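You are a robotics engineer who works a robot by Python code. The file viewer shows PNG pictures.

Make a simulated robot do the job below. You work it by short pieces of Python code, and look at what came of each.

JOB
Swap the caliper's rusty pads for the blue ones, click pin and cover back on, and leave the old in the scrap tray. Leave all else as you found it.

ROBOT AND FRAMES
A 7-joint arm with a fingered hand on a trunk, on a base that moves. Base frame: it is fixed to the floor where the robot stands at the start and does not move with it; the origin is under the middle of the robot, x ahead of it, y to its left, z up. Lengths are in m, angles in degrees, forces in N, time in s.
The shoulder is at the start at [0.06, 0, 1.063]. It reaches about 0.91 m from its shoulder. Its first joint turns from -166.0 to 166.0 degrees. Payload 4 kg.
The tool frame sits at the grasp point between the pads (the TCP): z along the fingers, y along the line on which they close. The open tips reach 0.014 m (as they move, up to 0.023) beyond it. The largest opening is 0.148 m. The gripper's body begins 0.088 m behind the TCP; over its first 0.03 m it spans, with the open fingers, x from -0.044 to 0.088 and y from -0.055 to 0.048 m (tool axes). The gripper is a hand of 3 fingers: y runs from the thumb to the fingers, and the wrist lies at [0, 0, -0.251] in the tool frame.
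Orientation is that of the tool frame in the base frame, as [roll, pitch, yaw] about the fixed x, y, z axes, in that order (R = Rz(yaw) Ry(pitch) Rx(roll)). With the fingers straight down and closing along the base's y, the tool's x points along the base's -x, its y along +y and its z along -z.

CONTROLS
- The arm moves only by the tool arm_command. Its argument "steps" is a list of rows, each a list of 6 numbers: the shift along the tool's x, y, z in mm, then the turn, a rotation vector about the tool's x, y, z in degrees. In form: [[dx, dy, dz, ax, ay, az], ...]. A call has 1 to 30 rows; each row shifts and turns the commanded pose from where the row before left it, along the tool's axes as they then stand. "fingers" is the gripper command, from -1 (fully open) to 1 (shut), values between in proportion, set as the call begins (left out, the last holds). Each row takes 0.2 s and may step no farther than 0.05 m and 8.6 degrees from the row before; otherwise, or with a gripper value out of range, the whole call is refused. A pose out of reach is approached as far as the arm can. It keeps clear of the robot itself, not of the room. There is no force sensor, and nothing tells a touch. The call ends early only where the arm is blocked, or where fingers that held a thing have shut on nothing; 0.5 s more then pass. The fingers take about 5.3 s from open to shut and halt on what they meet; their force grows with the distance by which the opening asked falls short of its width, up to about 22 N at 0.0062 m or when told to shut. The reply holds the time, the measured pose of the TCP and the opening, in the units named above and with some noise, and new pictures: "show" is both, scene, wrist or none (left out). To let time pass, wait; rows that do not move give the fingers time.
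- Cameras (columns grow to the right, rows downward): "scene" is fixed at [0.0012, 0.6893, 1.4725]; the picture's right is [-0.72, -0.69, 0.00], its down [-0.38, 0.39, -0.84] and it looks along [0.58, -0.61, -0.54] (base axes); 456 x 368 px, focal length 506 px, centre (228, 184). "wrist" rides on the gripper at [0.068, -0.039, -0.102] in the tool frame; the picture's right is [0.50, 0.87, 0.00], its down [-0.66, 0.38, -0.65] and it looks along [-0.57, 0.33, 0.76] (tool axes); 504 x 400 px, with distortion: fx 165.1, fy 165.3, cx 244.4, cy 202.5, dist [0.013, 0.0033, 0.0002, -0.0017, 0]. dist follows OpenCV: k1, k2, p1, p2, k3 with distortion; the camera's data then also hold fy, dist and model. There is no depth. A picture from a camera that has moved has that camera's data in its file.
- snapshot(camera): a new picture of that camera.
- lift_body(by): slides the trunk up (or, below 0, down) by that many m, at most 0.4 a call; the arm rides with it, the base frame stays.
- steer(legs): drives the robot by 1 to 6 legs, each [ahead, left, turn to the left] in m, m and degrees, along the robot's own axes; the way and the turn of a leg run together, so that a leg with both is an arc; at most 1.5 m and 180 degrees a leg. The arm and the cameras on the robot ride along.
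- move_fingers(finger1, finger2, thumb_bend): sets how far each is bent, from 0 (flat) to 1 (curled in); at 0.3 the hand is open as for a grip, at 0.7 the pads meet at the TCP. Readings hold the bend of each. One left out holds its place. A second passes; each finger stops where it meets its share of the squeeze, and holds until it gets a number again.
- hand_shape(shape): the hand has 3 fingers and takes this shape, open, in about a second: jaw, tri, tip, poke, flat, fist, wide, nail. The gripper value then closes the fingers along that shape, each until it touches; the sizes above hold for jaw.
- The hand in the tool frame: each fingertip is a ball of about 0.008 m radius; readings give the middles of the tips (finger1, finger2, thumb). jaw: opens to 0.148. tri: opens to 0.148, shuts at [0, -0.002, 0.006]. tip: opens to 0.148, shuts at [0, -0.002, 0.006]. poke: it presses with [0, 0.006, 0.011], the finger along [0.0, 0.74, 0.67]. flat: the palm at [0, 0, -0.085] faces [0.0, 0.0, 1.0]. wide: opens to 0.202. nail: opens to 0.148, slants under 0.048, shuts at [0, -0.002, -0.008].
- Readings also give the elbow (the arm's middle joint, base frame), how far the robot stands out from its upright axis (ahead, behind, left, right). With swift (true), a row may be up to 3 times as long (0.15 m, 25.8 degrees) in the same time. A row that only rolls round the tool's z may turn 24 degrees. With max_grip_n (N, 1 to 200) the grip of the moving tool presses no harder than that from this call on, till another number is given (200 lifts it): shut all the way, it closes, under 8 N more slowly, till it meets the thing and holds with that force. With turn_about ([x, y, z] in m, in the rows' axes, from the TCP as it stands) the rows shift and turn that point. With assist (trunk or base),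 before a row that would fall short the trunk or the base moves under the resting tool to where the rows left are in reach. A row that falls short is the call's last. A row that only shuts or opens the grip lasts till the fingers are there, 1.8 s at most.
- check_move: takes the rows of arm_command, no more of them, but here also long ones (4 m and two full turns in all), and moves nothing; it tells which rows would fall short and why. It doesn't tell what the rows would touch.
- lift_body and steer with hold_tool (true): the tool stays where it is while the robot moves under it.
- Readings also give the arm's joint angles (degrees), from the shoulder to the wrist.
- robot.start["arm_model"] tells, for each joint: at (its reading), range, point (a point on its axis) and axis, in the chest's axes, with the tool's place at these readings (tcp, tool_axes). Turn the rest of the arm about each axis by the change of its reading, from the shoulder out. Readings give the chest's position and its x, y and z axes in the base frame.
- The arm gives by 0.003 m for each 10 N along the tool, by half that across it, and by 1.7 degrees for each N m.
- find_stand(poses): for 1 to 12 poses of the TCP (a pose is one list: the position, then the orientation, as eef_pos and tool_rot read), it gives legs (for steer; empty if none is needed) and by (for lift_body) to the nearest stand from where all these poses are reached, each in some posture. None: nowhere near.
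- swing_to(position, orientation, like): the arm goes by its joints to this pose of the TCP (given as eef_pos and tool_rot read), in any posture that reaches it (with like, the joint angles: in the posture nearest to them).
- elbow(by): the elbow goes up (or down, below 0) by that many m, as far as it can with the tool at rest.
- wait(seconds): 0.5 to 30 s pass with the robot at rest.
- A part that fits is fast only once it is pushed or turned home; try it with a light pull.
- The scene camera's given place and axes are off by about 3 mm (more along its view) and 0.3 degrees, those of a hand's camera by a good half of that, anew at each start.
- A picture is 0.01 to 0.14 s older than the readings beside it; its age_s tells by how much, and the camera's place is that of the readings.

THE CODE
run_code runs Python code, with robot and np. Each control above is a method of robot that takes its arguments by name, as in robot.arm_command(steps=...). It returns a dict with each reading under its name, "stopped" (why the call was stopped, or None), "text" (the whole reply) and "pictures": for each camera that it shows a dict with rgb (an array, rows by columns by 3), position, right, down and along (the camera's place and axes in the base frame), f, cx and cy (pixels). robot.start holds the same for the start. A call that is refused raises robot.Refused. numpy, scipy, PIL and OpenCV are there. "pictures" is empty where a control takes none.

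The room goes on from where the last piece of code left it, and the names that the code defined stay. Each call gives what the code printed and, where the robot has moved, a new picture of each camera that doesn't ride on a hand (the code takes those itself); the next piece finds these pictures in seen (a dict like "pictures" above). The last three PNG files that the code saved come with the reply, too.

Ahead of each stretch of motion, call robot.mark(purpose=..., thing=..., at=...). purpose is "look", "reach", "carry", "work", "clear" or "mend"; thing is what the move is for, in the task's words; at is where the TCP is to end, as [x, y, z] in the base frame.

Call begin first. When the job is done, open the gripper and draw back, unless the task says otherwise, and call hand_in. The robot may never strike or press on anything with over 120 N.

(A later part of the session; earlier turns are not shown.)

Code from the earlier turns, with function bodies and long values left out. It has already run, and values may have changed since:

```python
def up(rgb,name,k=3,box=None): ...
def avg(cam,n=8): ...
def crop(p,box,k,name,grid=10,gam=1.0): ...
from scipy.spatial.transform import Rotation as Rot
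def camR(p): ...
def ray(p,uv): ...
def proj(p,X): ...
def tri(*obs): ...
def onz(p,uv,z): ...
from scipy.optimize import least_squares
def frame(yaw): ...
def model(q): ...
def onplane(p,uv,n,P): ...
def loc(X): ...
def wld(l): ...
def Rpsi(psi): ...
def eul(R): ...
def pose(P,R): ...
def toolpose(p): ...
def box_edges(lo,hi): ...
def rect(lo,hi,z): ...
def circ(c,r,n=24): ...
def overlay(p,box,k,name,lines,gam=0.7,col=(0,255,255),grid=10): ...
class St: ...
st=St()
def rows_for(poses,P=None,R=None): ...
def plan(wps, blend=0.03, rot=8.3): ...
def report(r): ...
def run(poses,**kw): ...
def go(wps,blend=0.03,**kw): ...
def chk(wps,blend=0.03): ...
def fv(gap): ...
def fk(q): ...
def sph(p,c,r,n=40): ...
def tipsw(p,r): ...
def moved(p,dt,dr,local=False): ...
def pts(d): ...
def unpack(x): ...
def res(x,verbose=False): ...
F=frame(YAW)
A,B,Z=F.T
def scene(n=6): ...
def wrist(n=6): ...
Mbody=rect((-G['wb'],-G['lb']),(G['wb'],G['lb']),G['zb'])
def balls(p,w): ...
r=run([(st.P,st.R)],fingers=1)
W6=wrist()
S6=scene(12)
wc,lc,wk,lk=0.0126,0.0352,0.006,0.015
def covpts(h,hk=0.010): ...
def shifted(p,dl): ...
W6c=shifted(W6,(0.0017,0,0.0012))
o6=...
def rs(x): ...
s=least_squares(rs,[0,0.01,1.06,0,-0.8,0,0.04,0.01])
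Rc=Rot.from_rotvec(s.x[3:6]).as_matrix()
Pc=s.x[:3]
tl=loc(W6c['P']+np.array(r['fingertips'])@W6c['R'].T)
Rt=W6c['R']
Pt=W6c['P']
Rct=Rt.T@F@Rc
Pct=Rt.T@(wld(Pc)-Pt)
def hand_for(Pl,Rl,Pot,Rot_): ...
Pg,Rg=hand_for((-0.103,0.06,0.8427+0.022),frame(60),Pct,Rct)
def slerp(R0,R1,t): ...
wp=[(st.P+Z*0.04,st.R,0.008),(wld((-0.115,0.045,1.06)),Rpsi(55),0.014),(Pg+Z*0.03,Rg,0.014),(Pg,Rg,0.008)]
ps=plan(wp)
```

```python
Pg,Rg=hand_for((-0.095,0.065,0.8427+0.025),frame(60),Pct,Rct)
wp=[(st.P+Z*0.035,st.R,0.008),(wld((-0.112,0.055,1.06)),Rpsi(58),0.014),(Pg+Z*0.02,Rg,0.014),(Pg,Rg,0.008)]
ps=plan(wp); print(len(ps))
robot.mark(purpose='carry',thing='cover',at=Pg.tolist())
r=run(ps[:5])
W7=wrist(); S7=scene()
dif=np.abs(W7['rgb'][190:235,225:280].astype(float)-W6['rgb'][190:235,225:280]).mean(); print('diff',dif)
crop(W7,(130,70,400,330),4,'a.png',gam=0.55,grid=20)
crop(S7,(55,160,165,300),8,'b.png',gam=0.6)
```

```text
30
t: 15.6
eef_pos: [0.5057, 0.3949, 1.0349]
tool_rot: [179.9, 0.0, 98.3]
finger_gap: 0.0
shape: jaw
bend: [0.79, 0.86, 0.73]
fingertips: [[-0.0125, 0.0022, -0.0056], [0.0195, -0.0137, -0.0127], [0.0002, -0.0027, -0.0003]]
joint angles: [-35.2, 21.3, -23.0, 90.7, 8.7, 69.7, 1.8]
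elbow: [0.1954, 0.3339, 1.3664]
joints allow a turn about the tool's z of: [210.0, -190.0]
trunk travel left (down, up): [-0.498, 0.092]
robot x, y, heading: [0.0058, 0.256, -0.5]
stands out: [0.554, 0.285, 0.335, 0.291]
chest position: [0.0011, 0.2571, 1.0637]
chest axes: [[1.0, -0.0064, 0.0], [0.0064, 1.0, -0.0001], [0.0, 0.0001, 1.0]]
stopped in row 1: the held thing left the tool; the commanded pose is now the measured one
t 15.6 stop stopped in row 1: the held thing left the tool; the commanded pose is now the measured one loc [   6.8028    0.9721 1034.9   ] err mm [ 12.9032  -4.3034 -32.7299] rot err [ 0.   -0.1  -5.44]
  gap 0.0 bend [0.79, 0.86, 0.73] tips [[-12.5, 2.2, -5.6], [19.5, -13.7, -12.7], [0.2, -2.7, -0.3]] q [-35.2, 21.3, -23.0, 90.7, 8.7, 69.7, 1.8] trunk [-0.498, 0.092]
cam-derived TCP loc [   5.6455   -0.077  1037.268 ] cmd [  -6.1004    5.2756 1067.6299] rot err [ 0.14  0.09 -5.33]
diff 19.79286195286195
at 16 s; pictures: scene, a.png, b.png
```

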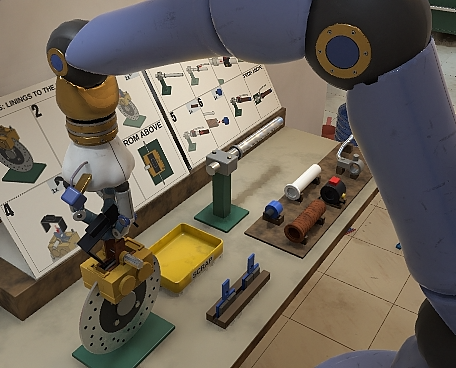

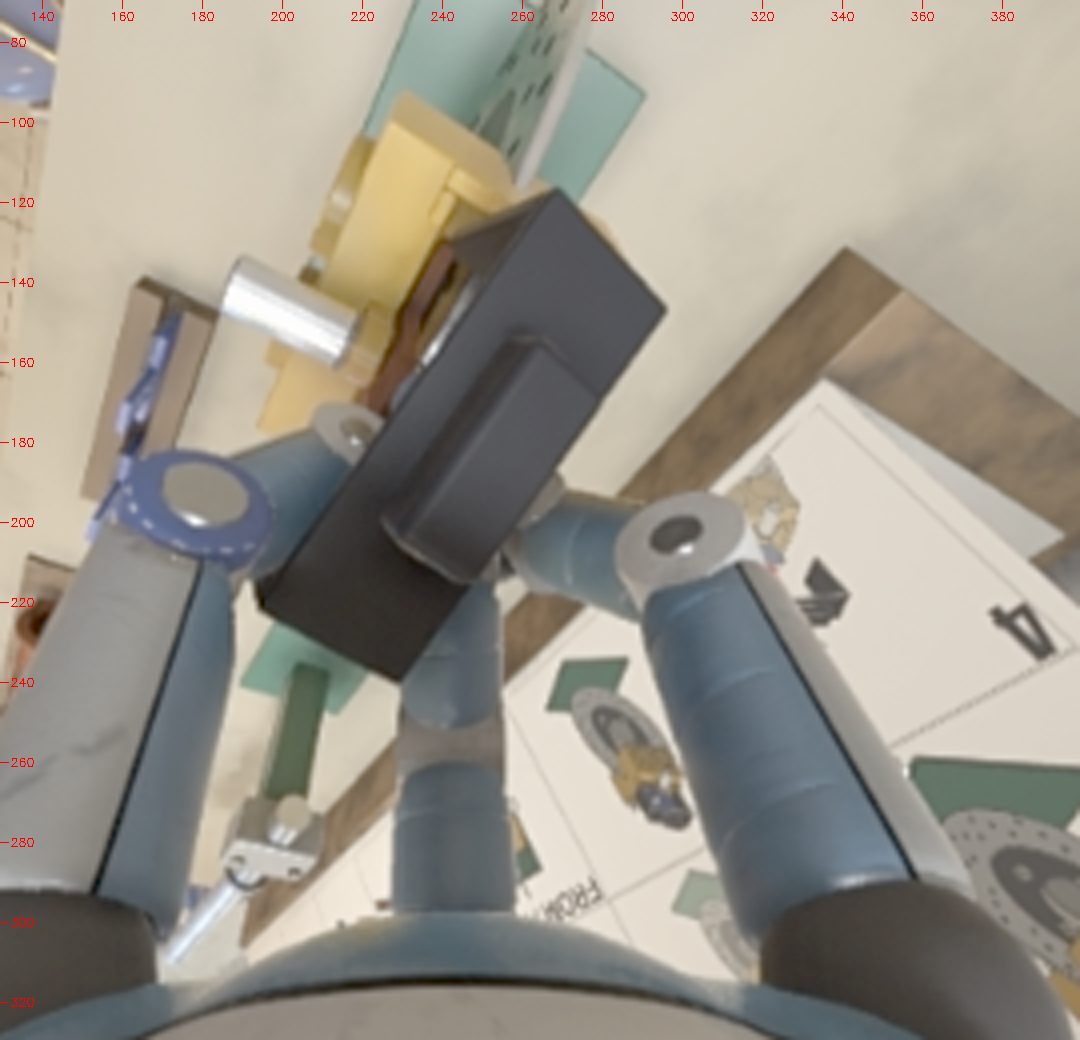

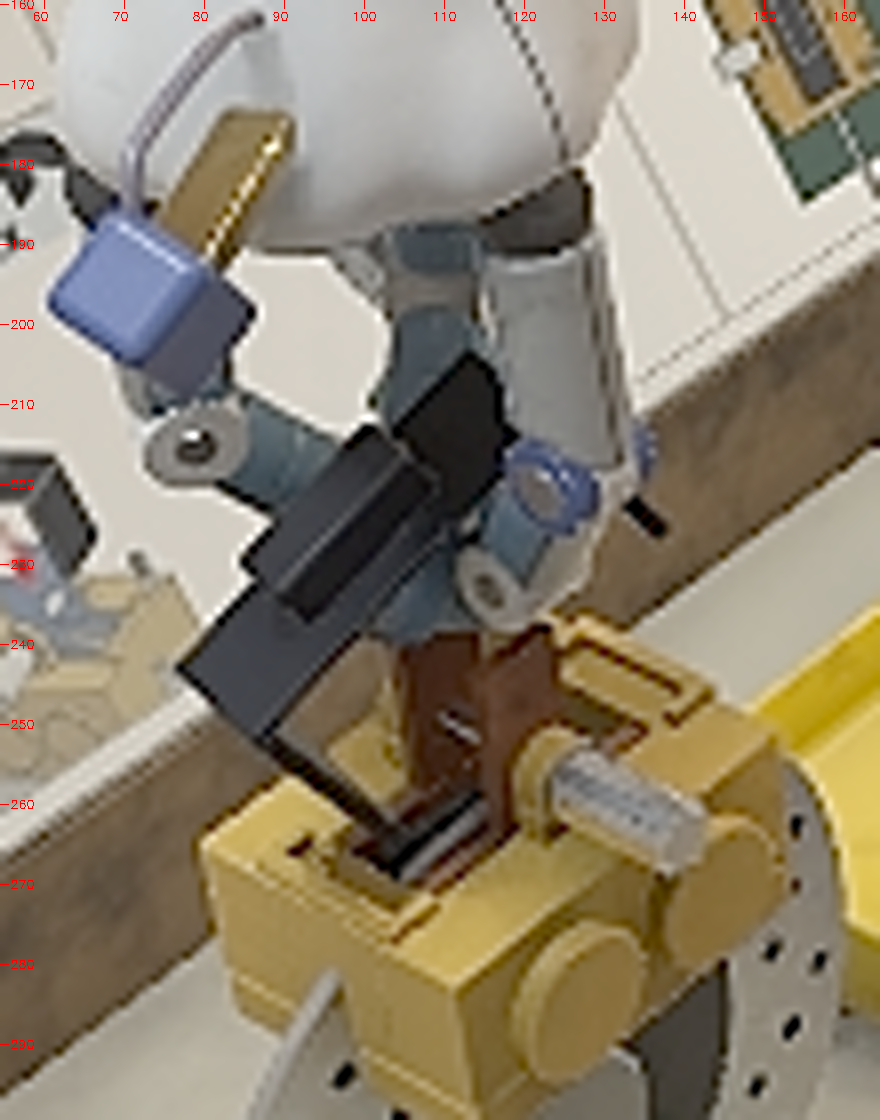

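```python
st.P=wld((0.0068,0.0,1.0362)); st.R=Rpsi(8.5)
r=robot.wait(seconds=1.0); st.last=r; report(r)
W8=wrist(); S8=scene(10)
print('diff',np.abs(W8['rgb'][110:245,190:300].astype(float)-W7['rgb'][110:245,190:300]).mean())
overlay(W8,(170,85,320,255),7,'a.png',[wld(m) for m in Mbody],gam=0.5)
crop(S8,(65,190,150,285),12,'b.png',gam=0.5)
```

```text
t 16.6 stop None loc [   6.7878    0.8732 1035.2   ] err mm [-0.0122  0.8732 -1.    ] rot err [-0.  -0.  -0.2]
  gap 0.0 bend [0.78, 0.84, 0.81] tips [[-13.6, 2.2, -1.7], [18.3, -12.5, -8.8], [-0.4, -1.0, 3.4]] q [-35.2, 21.3, -23.0, 90.6, 8.7, 69.8, 1.8] trunk [-0.498, 0.092]
cam-derived TCP loc [   5.6083   -0.0838 1037.5584] cmd [   6.8   -0.  1036.2] rot err [ 0.14  0.11 -0.08]
diff 20.345791245791247
at 17 s; pictures: scene, a.png, b.png
```

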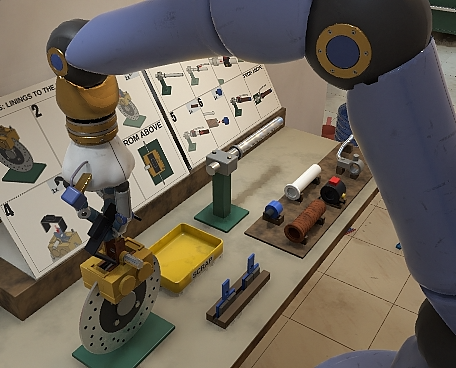

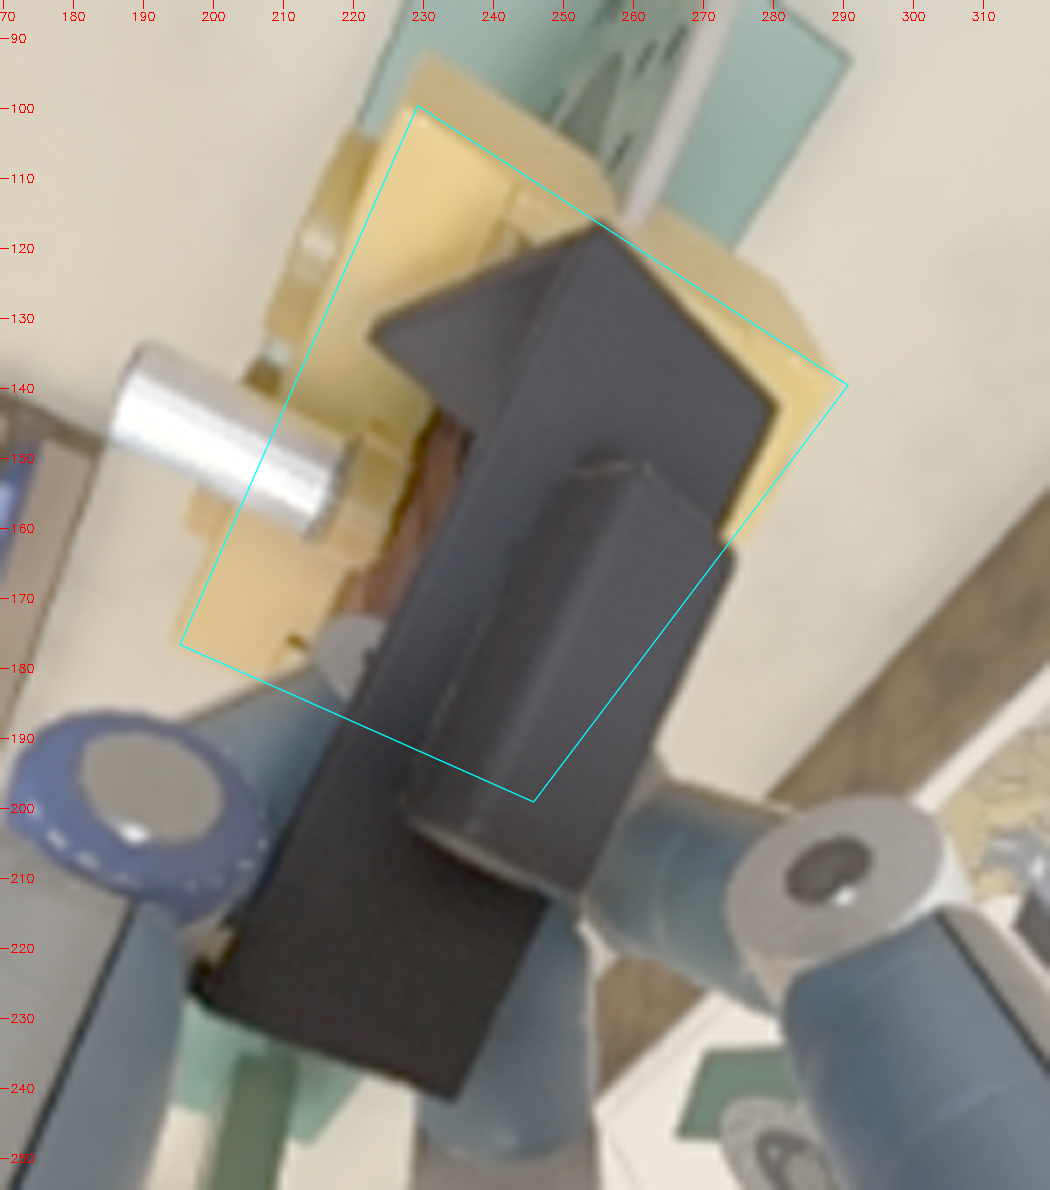

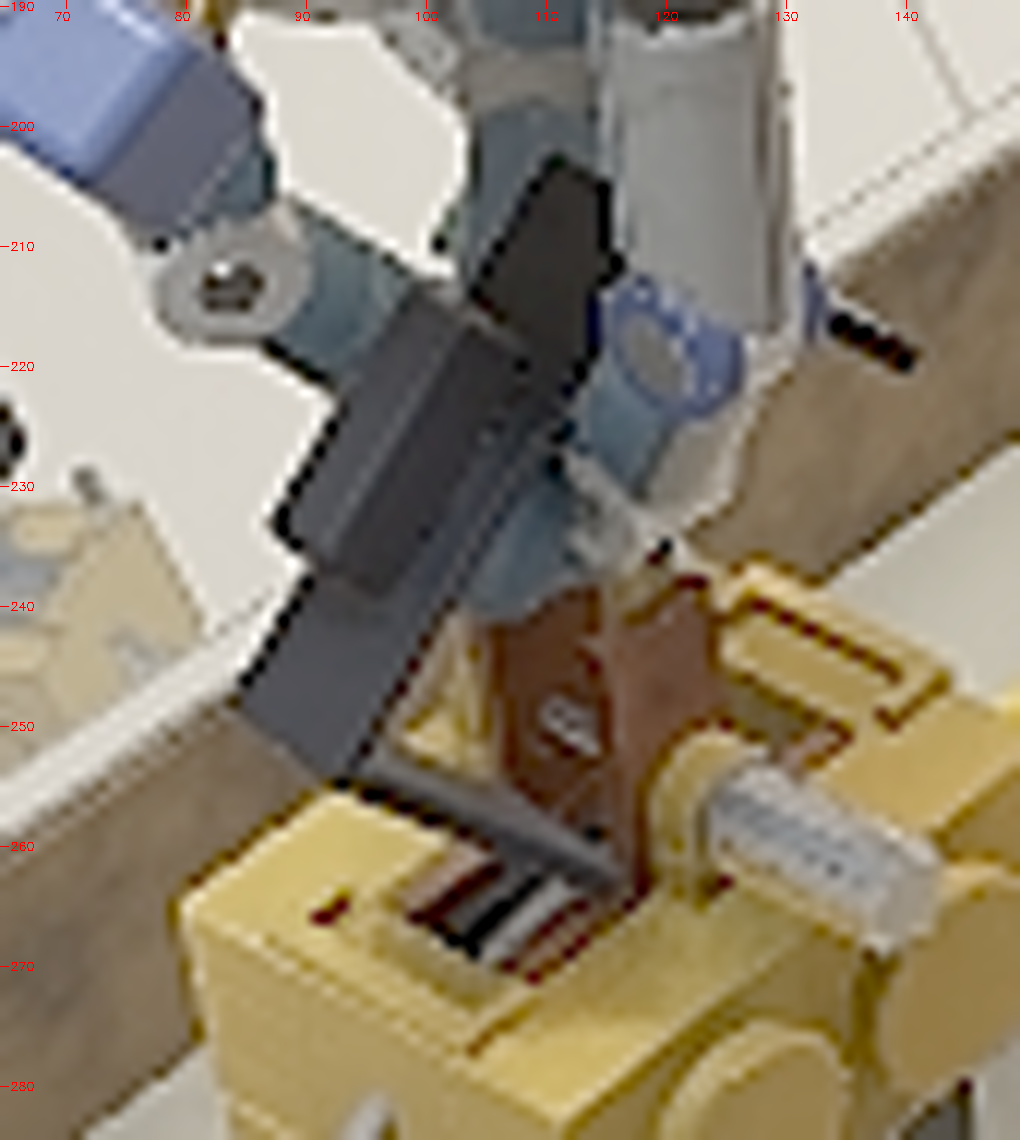

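```python
def fitcov(o,x0,h=0.0427,hk=0.0125):
    def rs(x):
        R=Rot.from_rotvec(x[3:6]).as_matrix(); m=covpts(h,hk)
        return np.concatenate([(proj(p,[wld(x[:3]+R@np.array(m[k])) for k in oo])-np.array(list(oo.values()))).ravel() for p,oo in o])
    s=least_squares(rs,x0); print(s.x[:3]*1000,np.degrees(s.x[3:]),s.fun.round(1))
    Rc=Rot.from_rotvec(s.x[3:6]).as_matrix(); Pc=s.x[:3]
    print({k:((Pc+Rc@np.array(v))*1000).round(0).tolist() for k,v in covpts(h,hk).items() if k[0]!='k'})
    return Pc,Rc
W8c=shifted(W8,(0.001,0,-0.0005))
Pc,Rc=fitcov([(W8c,dict(FL=(255.7,116),BL=(281,142.7),FR=(198.5,228.5),BR=(234.3,242.3),lFL=(223.3,130.5),kFL=(261.5,151),kBL=(274.8,164.5),kBR=(252.5,213))),(S8,dict(FL=(92.5,255),BL=(83.5,248),BR=(110.5,202),lFR=(140.7,219),kBL=(87,233.5),kBR=(99,213)))],[0,0.01,1.06,-0.7,0.3,0])
print(Rc)
tl=loc(W8c['P']+np.array(r['fingertips'])@W8c['R'].T); print(tl*1000,'in cover frame',(tl-Pc)@Rc*1000)
for n,a,b in [('th j2',(118.8,218.7),(191.3,196)),('f1 j2',(84,213.5),(288,208.7))]:
    X,e=tri((S8,a),(W8c,b)); print(n,loc(X)*1000,e,'tool',(X-W8c['P'])@W8c['R']*1000,'cover',(loc(X)-Pc)@Rc*1000)
```

```text
[  -4.6649   20.073  1057.4604] [-40.7366  12.4405  -8.9998] [-0.8 -0.   0.6  0.2 -0.3  0.1  0.2 -0.4 -0.1  0.1 -0.3  0.5  0.9 -0.5  0.2 -0.5  0.3 -0.3  0.1 -0.3  0.1 -0.1  1.7  0.4 -0.3 -0.6 -0.6 -0. ]
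{'FL': [-14.0, 49.0, 1036.0], 'BL': [10.0, 44.0, 1032.0], 'FR': [-19.0, -4.0, 1083.0], 'BR': [5.0, -9.0, 1079.0], 'lFL': [-25.0, 22.0, 1005.0], 'lBL': [-1.0, 17.0, 1001.0], 'lFR': [-30.0, -30.0, 1051.0], 'lBR': [-6.0, -36.0, 1047.0]}
[[ 0.9658  0.0688  0.25  ]
 [-0.2159  0.7474  0.6283]
 [-0.1436 -0.6608  0.7367]]
[[   8.7678  -13.695  1038.7203]
 [  -5.8165   18.2341 1045.9273]
 [   5.6008   -0.4721 1033.6593]] in cover frame [[ 22.9565 -11.9312 -31.6632]
 [  0.9413   6.167   -9.9399]
 [ 17.7693   1.0781 -27.876 ]]
th j2 [ -29.1781   10.3653 1076.7342] [array([-0.1,  0.3]), array([-0.3,  0.7])] tool [ 10.4332 -35.8935 -39.5831] cover [-24.3464 -21.679    1.971 ]
f1 j2 [  17.7559   27.2968 1075.9367] [array([ 0., -0.]), array([ 0., -0.])] tool [ 27.5133  10.9873 -38.8303] cover [17.4401 -5.2658 23.7563]
at 17 s; pictures: none, as the robot has not moved
```

```python
robot.mark(purpose='mend',thing='cover',at=(st.P+Z*0.04).tolist())
r=robot.move_fingers(finger1=0.78); st.last=r; report(r)
W9=wrist(3)
print('diff',np.abs(W9['rgb'][110:245,190:300].astype(float)-W8['rgb'][110:245,190:300]).mean())
S9=scene()
overlay(W9,(170,85,320,255),7,'a.png',[wld(m) for m in Mbody],gam=0.5)
crop(S9,(65,190,150,285),12,'b.png',gam=0.5)
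```

```text
t 17.5 stop None loc [   6.689     0.8882 1034.7   ] err mm [-0.111   0.8882 -1.5   ] rot err [-0.  -0.  -0.2]
  gap 0.0 bend [0.79, 0.84, 0.83] tips [[-11.4, 3.9, -6.7], [19.4, -11.8, -10.1], [-0.5, 1.0, 1.9]] q [-35.2, 21.3, -23.0, 90.7, 8.7, 69.8, 1.8] trunk [-0.498, 0.092]
cam-derived TCP loc [   5.5535   -0.0913 1037.0426] cmd [   6.8   -0.  1036.2] rot err [ 0.14  0.14 -0.08]
diff 9.881099887766554
at 18 s; pictures: scene, a.png, b.png
```

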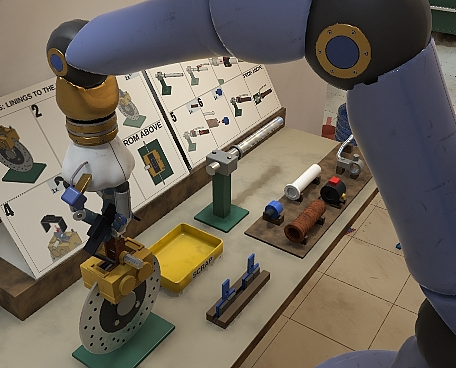

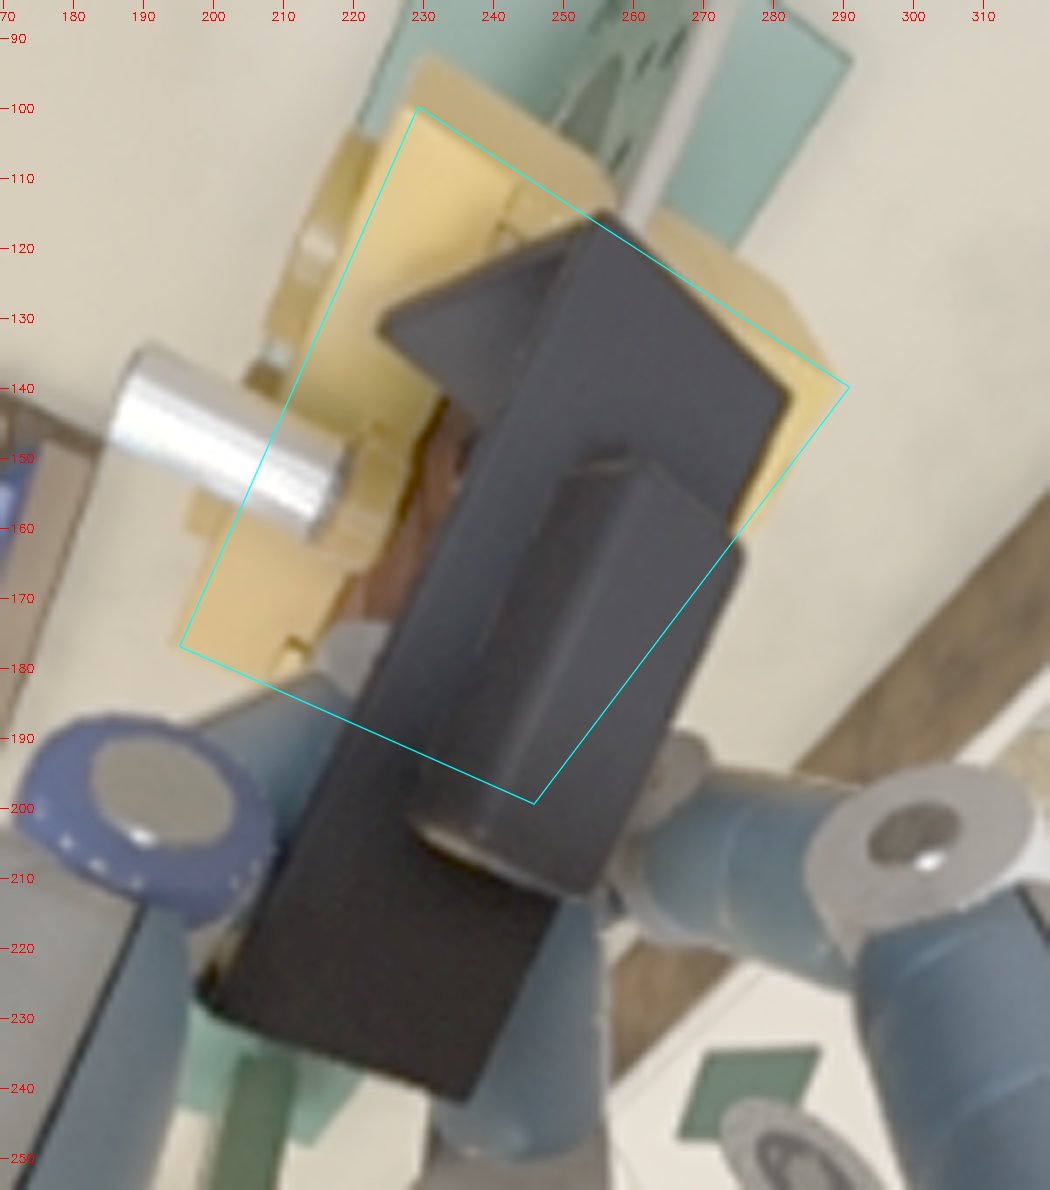

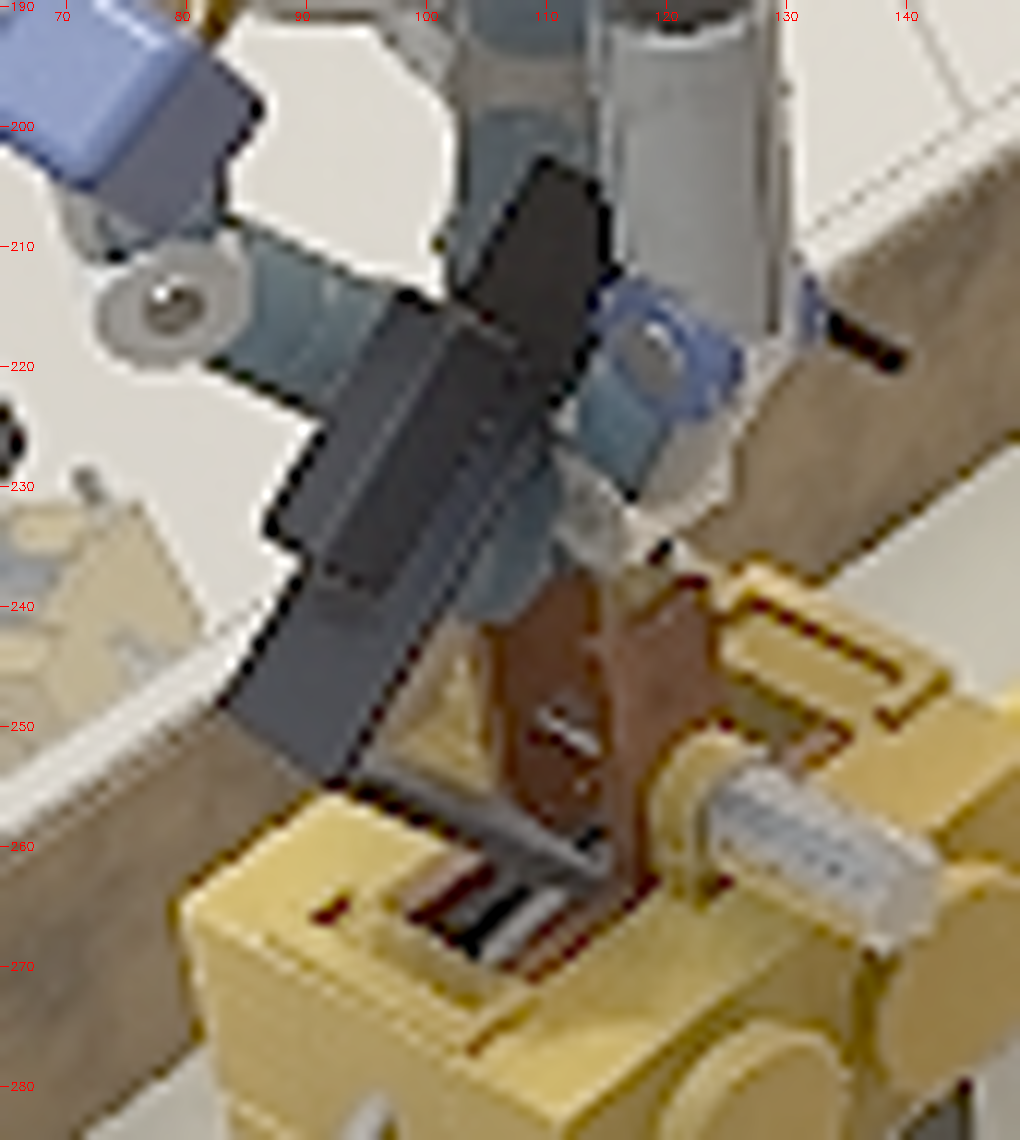

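```python
Rt=W8c['R']; Pt=W8c['P']
Rct=Rt.T@F@Rc; Pct=Rt.T@(wld(Pc)-Pt)
Pg,Rg=hand_for((-0.106,0.07,0.8427+0.022),frame(0),Pct,Rct); print(loc(Pg),eul(Rg))
wp=[(st.P+Z*0.03,st.R,0.008),(wld((-0.092,0.08,1.06)),st.R,0.014),(wld((-0.092,0.075,0.90)),st.R,0.016),(Pg+Z*0.01,slerp(st.R,Rg,0.6),0.008)]
ps=plan(wp,0.04); print(len(ps))
print(robot.check_move(steps=rows_for(ps[1::2]+[ps[-1],(Pg-Z*0.025,Rg)]))['text'])
robot.mark(purpose='carry',thing='cover',at=Pg.tolist())
r=run(ps)
W10=wrist(); S10=scene()
print('diff',np.abs(W10['rgb'][130:235,235:260].astype(float)-W9['rgb'][130:235,235:260]).mean())
crop(W10,(170,85,320,255),7,'a.png',gam=0.5)
up(W10['rgb'],'w.png',2)
```

```text
[-0.0878  0.0692  0.8398] [161.4637 -39.1176 114.5493]
29
every row is in reach
fingertips at the last pose, as now bent (base frame): [[0.409, 0.436, 0.814], [0.384, 0.452, 0.831], [0.403, 0.45, 0.814]]
t 23.8 stop None loc [-88.39    68.3645 850.8   ] err mm [-0.5604 -0.8271  0.9759] rot err [-0.22 -0.27 -0.21]
  gap 0.0 bend [0.79, 0.84, 0.82] tips [[-11.4, 3.9, -6.7], [19.7, -11.9, -10.3], [-0.5, 1.0, 1.9]] q [-6.8, 24.6, 8.7, 131.0, 54.4, 25.2, -49.6] trunk [-0.498, 0.092]
cam-derived TCP loc [-88.1463  69.0174 850.3577] cmd [-87.8296  69.1916 849.8241] rot err [-0.03 -0.16 -0.24]
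diff 12.300825396825397
at 24 s; pictures: scene, a.png, w.png
```

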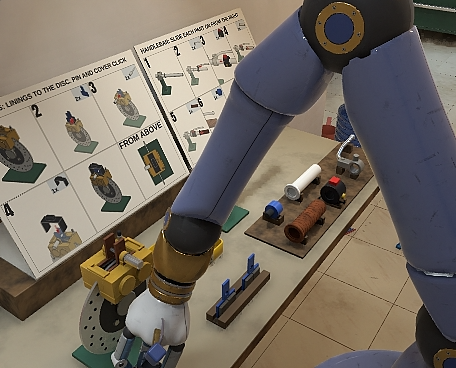

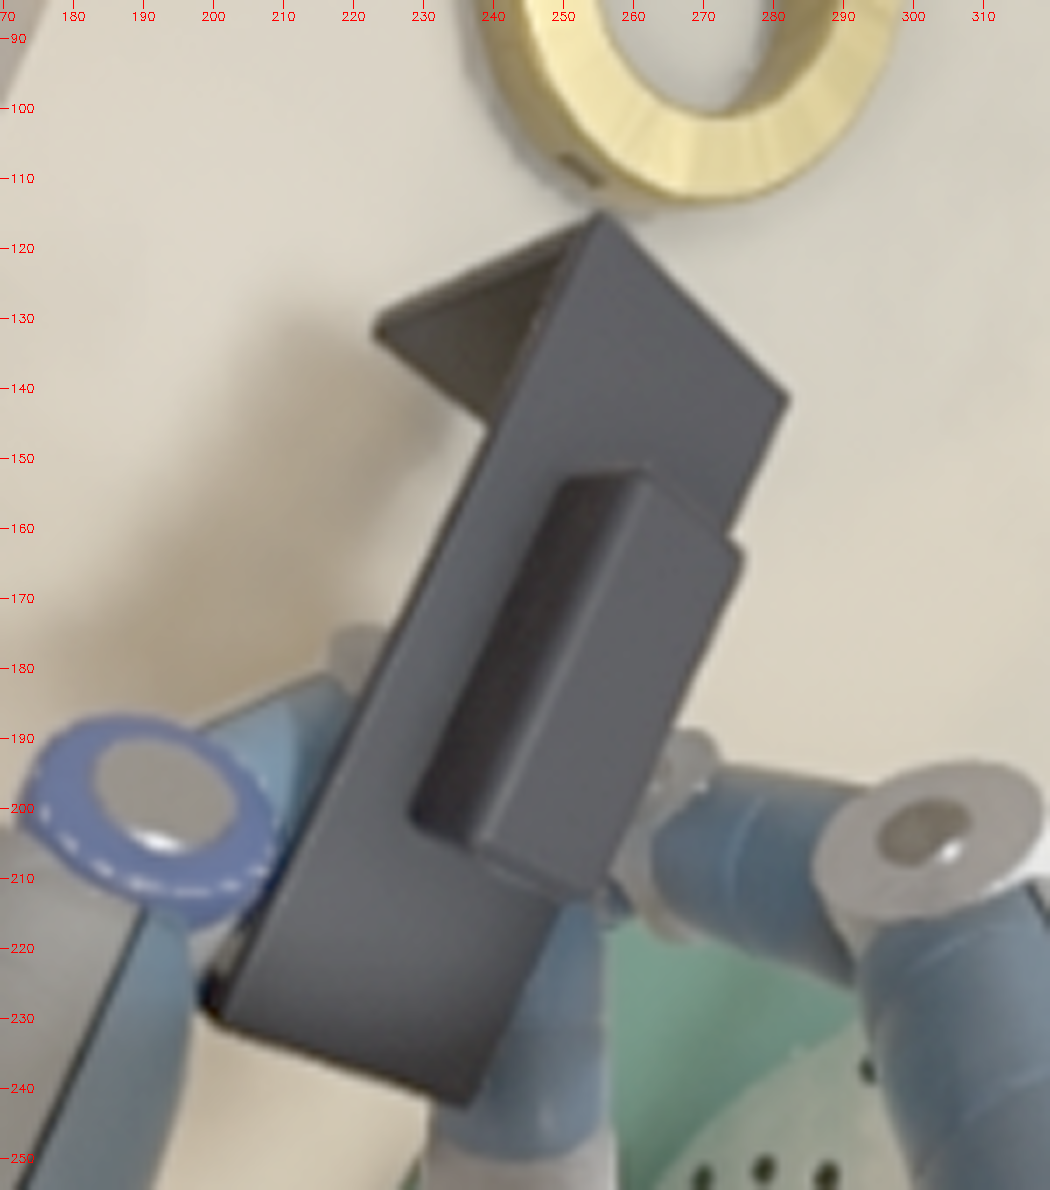

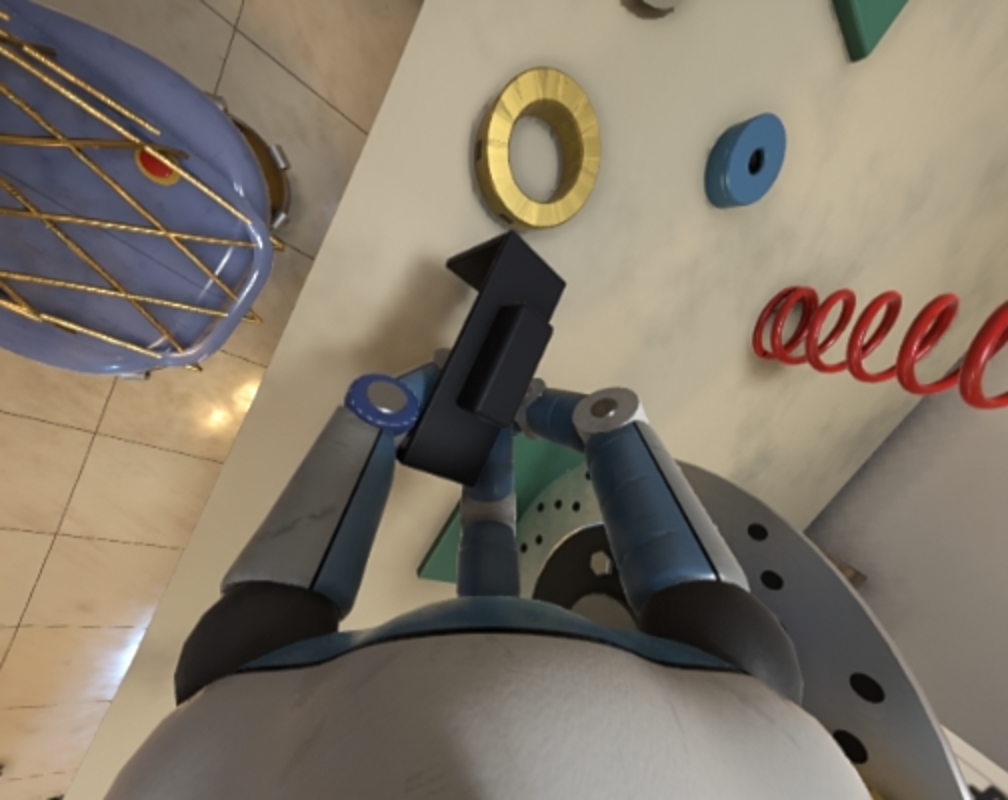

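```python
def rs(x):
    R=Rot.from_rotvec(x[3:6]).as_matrix(); m=covpts(x[6],x[7]); m['kbFL']=(-wk,lk,0); m['kbFR']=(-wk,-lk,0)
    return (proj(W10,[wld(x[:3]+R@np.array(m[k])) for k in oo])-np.array(list(oo.values()))).ravel()
oo=dict(FL=(255.7,114.3),BL=(282.7,141.3),FR=(201.3,230.5),BR=(236,243.2),lFL=(223.8,129.3),kFL=(262,151.7),kBL=(276.4,162.8),kBR=(254.7,213),kFR=(237,207),kbFL=(250,152.7),kbFR=(227.5,202.5))
s=least_squares(rs,[-0.1,0.08,0.87,-0.3,0.1,0,0.0427,0.012]); print(s.x,s.fun.round(1))
Rc=Rot.from_rotvec(s.x[3:6]).as_matrix(); Pc=s.x[:3]
Rct2=W10['R'].T@F@Rc; Pct2=W10['R'].T@(wld(Pc)-W10['P']); print(Pct,Pct2,np.degrees(Rot.from_matrix(Rct.T@Rct2).as_rotvec()))
X,e=tri((W10,(208.7,287.3)),(S9,(174.5,326))); print(loc(X),e)
for uv in [(212,0),(127,200),(65,335)]: print(loc(onz(W10,uv,0.8)))
crop(W10,(195,240,250,305),14,'a.png',gam=0.7)
```

```text
[-0.1036  0.0784  0.8771 -0.2713  0.0935 -0.0351  0.0418  0.0117] [-0.1  0.2  0.6 -0.1 -0.6  0.8  1.3 -0.2 -0.2 -0.5 -0.1  0.2  0.4  1.1 -0.3  0.6  0.4 -1.7 -0.8  0.7 -0.5 -1.2]
[ 0.0202 -0.0114 -0.0203] [ 0.0212 -0.0108 -0.0219] [0.7228 0.3202 1.9266]
[-0.041  -0.0661  0.8094] [array([0.5, 0.2]), array([0.3, 0.2])]
[-0.1607  0.1725  0.8   ]
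[-0.1596  0.0069  0.8   ]
[-0.1583 -0.1606  0.8   ]
at 24 s; pictures: a.png
```

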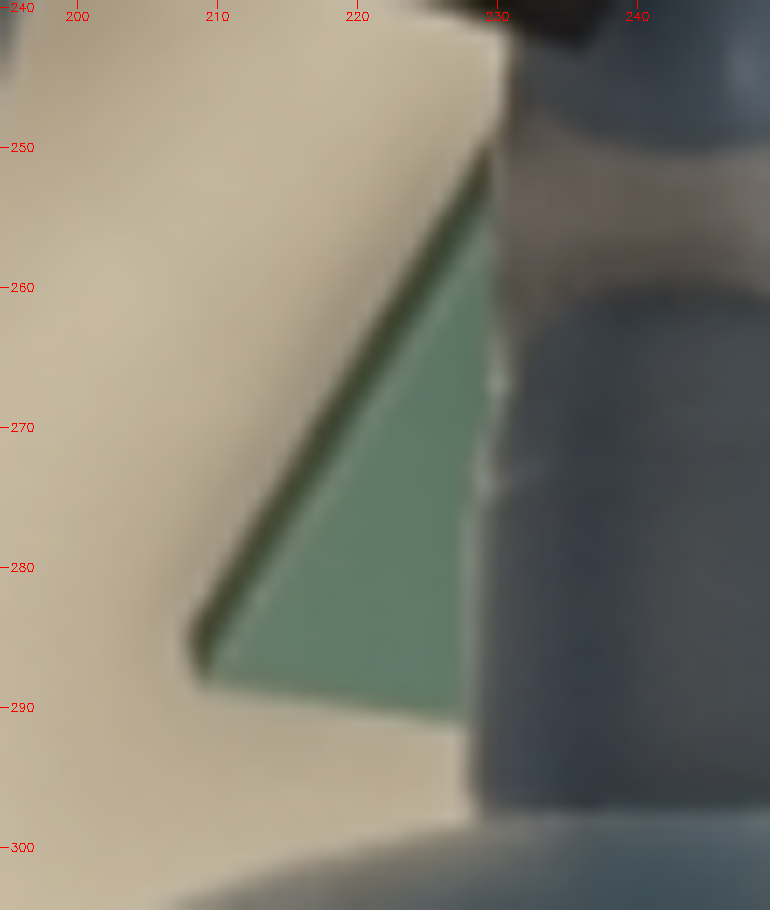

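```python
print(loc(onplane(W10,(209.3,288.2),A,wld((-0.038,0,0)))),loc(onplane(W10,(208,284.8),A,wld((-0.038,0,0)))))
Rct=slerp(Rct,Rct2,0.6); Pct=Pct*0.4+Pct2*0.6
Pg,Rg=hand_for((-0.106,0.068,0.8425),frame(0),Pct,Rct); print(loc(Pg),eul(Rg))
robot.mark(purpose='carry',thing='cover',at=Pg.tolist())
r=go([(Pg+Z*0.012,Rg,0.005),(Pg,Rg,0.003)],0.005)
W11=wrist(); S11=scene()
def covlines(Pc,Rc):
    E=rect((-wc,-lc),(wc,lc),0)+rect((-wk,-lk),(wk,lk),0.012)+[np.array([(-wc,s*lc,0),(-wc,s*lc,-0.042),(wc,s*lc,-0.042)]) for s in (1,-1)]
    return [wld(Pc+e@Rc.T) for e in E]
def inhand(w,Pot,Rot_): return loc(w['P']+w['R']@Pot),F.T@w['R']@Rot_
overlay(W11,(170,85,320,255),7,'a.png',covlines(*inhand(W11,Pct2,Rct2)),gam=0.5)
up(W11['rgb'],'w.png',2)
```

```text
[-0.038  -0.0704  0.8061] [-0.038  -0.072   0.7993]
[-0.0878  0.0668  0.8165] [161.3738 -38.6484 113.4498]
t 26.2 stop None loc [-88.6567  68.6071 815.1   ] err mm [-0.8401  1.8389 -1.447 ] rot err [-0.28  0.11 -0.41]
  gap 0.0 bend [0.79, 0.84, 0.83] tips [[-11.4, 3.9, -6.7], [19.7, -11.9, -10.3], [-0.5, 1.0, 1.9]] q [15.0, 38.7, 21.1, 132.7, 80.0, 29.3, -93.0] trunk [-0.498, 0.092]
cam-derived TCP loc [-88.9634  67.3737 813.9103] cmd [-87.8166  66.7683 816.547 ] rot err [-0.15  0.14 -0.36]
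at 26 s; pictures: scene, a.png, w.png
```

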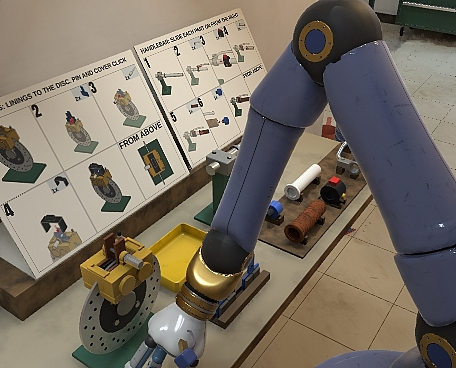

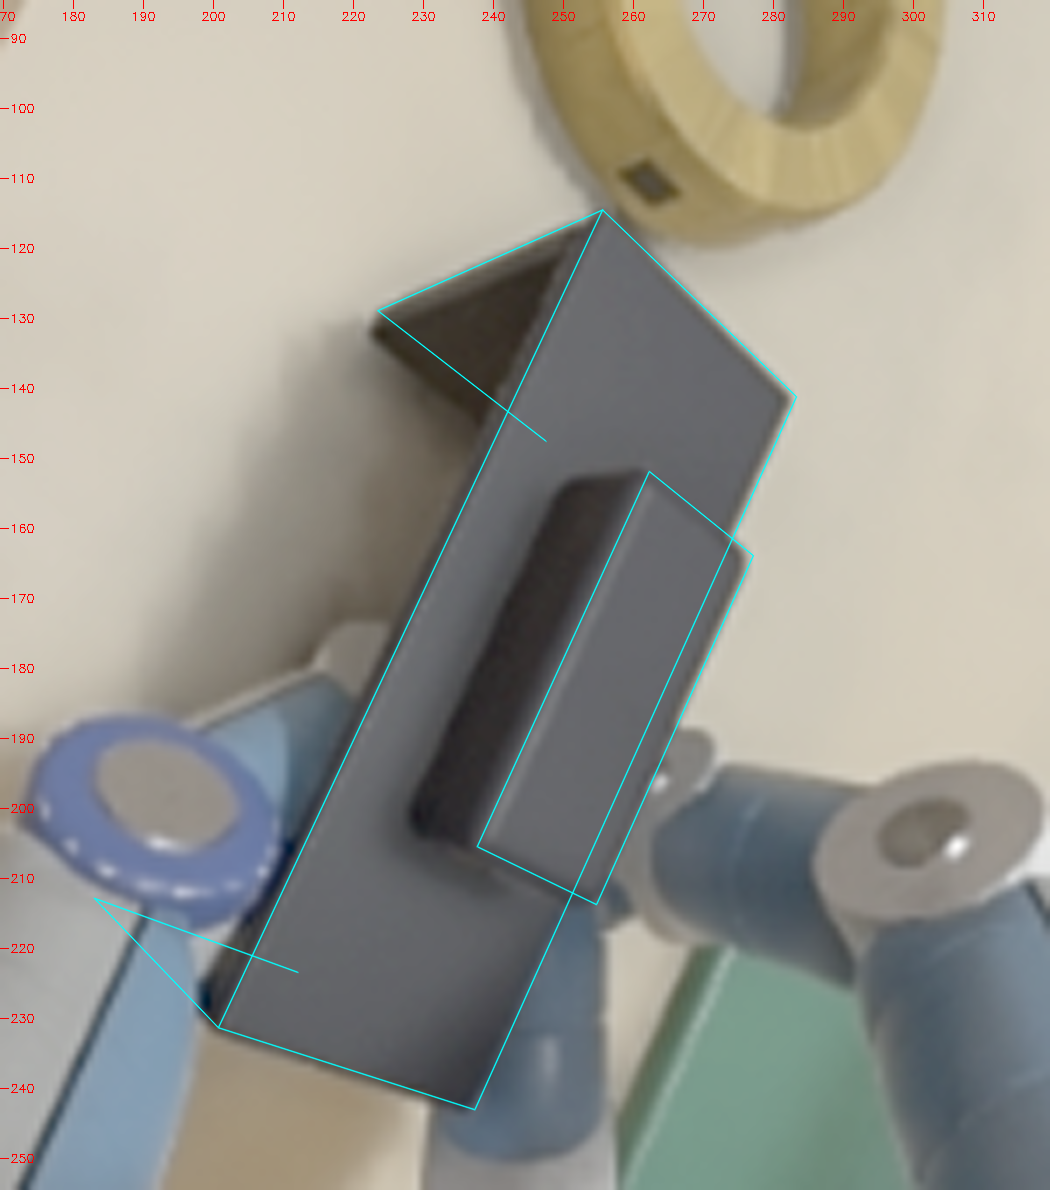

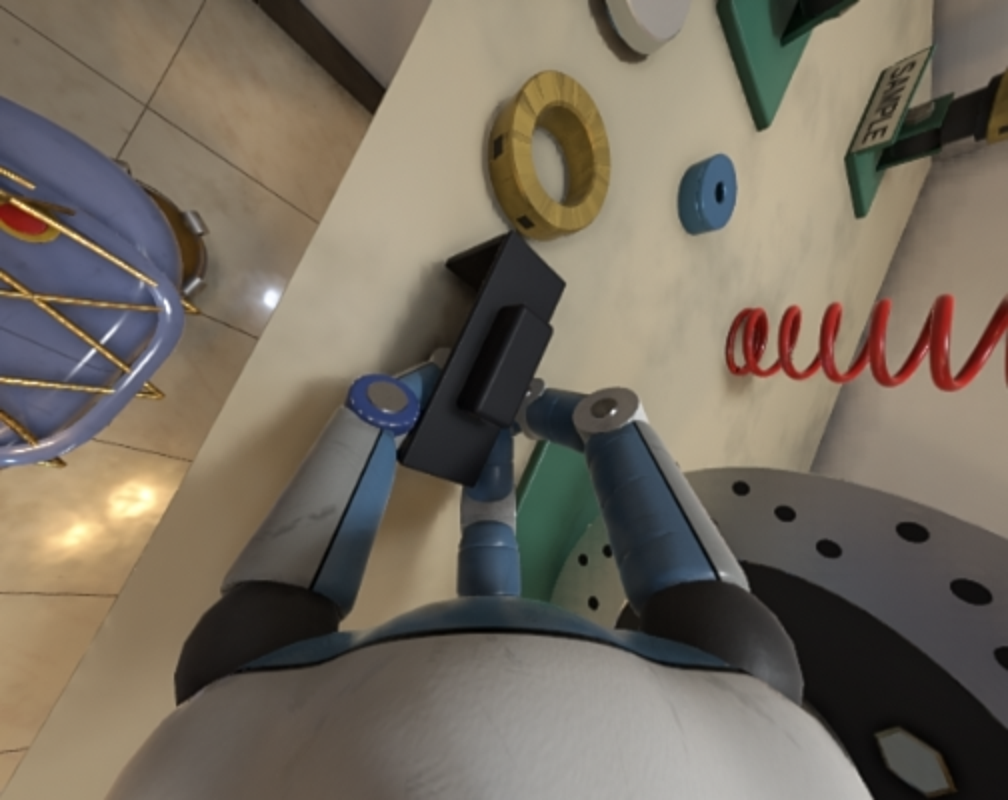

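```python
robot.mark(purpose='clear',thing='cover',at=st.P.tolist())
r=robot.move_fingers(finger1=0.66,finger2=0.75,thumb_bend=0.74); st.last=r; report(r)
W12=wrist()
overlay(W12,(170,85,320,255),7,'a.png',covlines(*inhand(W12,Pct2,Rct2)),gam=0.5)
def tipsloc(w): return loc(w['P']+np.array(w['r']['fingertips'])@w['R'].T)
print(tipsloc(W12))
```

```text
t 27.4 stop None loc [-88.2279  67.4298 814.8   ] err mm [-0.4113  0.6615 -1.747 ] rot err [-0.17  0.06  0.23]
  gap 0.0078 bend [0.66, 0.78, 0.67] tips [[13.0, 8.2, 6.0], [7.5, -2.4, -4.9], [0.0, -11.0, 3.6]] q [14.9, 38.7, 20.9, 132.3, 79.0, 29.7, -92.4] trunk [-0.498, 0.092]
cam-derived TCP loc [-88.727   67.2048 815.5853] cmd [-87.8166  66.7683 816.547 ] rot err [-0.06  0.1   0.25]
[[-0.0825  0.0814  0.8213]
 [-0.0933  0.0695  0.8233]
 [-0.0988  0.069   0.8102]]
at 27 s; pictures: scene, a.png
```

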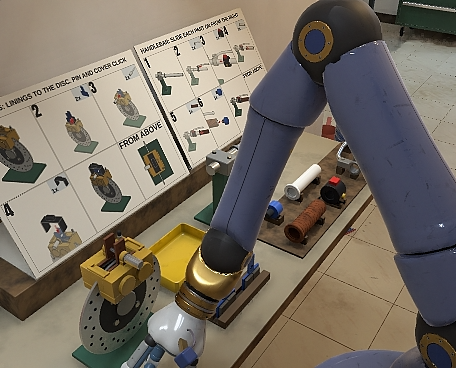

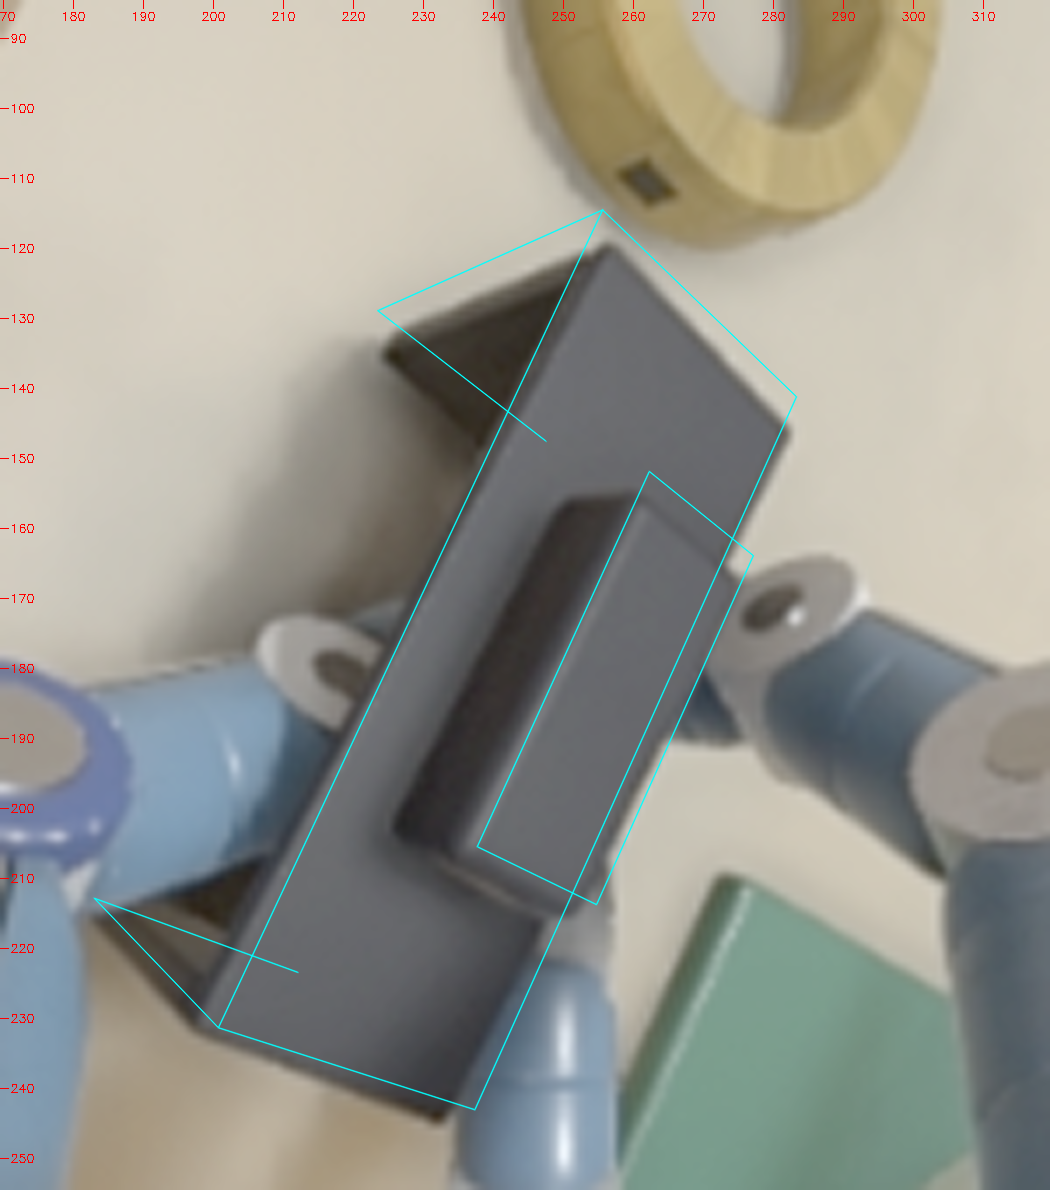

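```python
T=st.P+Z*0.022-A*0.002
robot.mark(purpose='clear',thing='cover',at=T.tolist())
P=st.P.copy()
r=run([(P+(T-P)*t,st.R) for t in np.linspace(0,1,14)[1:]],fingers=fv(0.085))
W13=wrist(); print(tipsloc(W13))
crop(W13,(150,85,330,255),6,'a.png',gam=0.5)
```

```text
t 30.5 stop None loc [-89.3272  66.1801 839.6   ] err mm [ 0.4895 -0.5881  1.053 ] rot err [-0.07  0.08 -0.07]
  gap 0.0863 bend [0.47, 0.47, 0.47] tips [[45.0, 25.7, 6.0], [-45.1, 26.2, 6.1], [0.0, -50.8, 6.4]] q [14.4, 33.9, 20.4, 133.3, 75.1, 31.7, -86.2] trunk [-0.498, 0.092]
cam-derived TCP loc [-90.3032  65.8072 840.1263] cmd [-89.8166  66.7683 838.547 ] rot err [-0.06  0.15  0.16]
[[-0.0735  0.1051  0.8701]
 [-0.055   0.0371  0.8139]
 [-0.1385  0.0673  0.8228]]
at 30 s; pictures: scene, a.png
```

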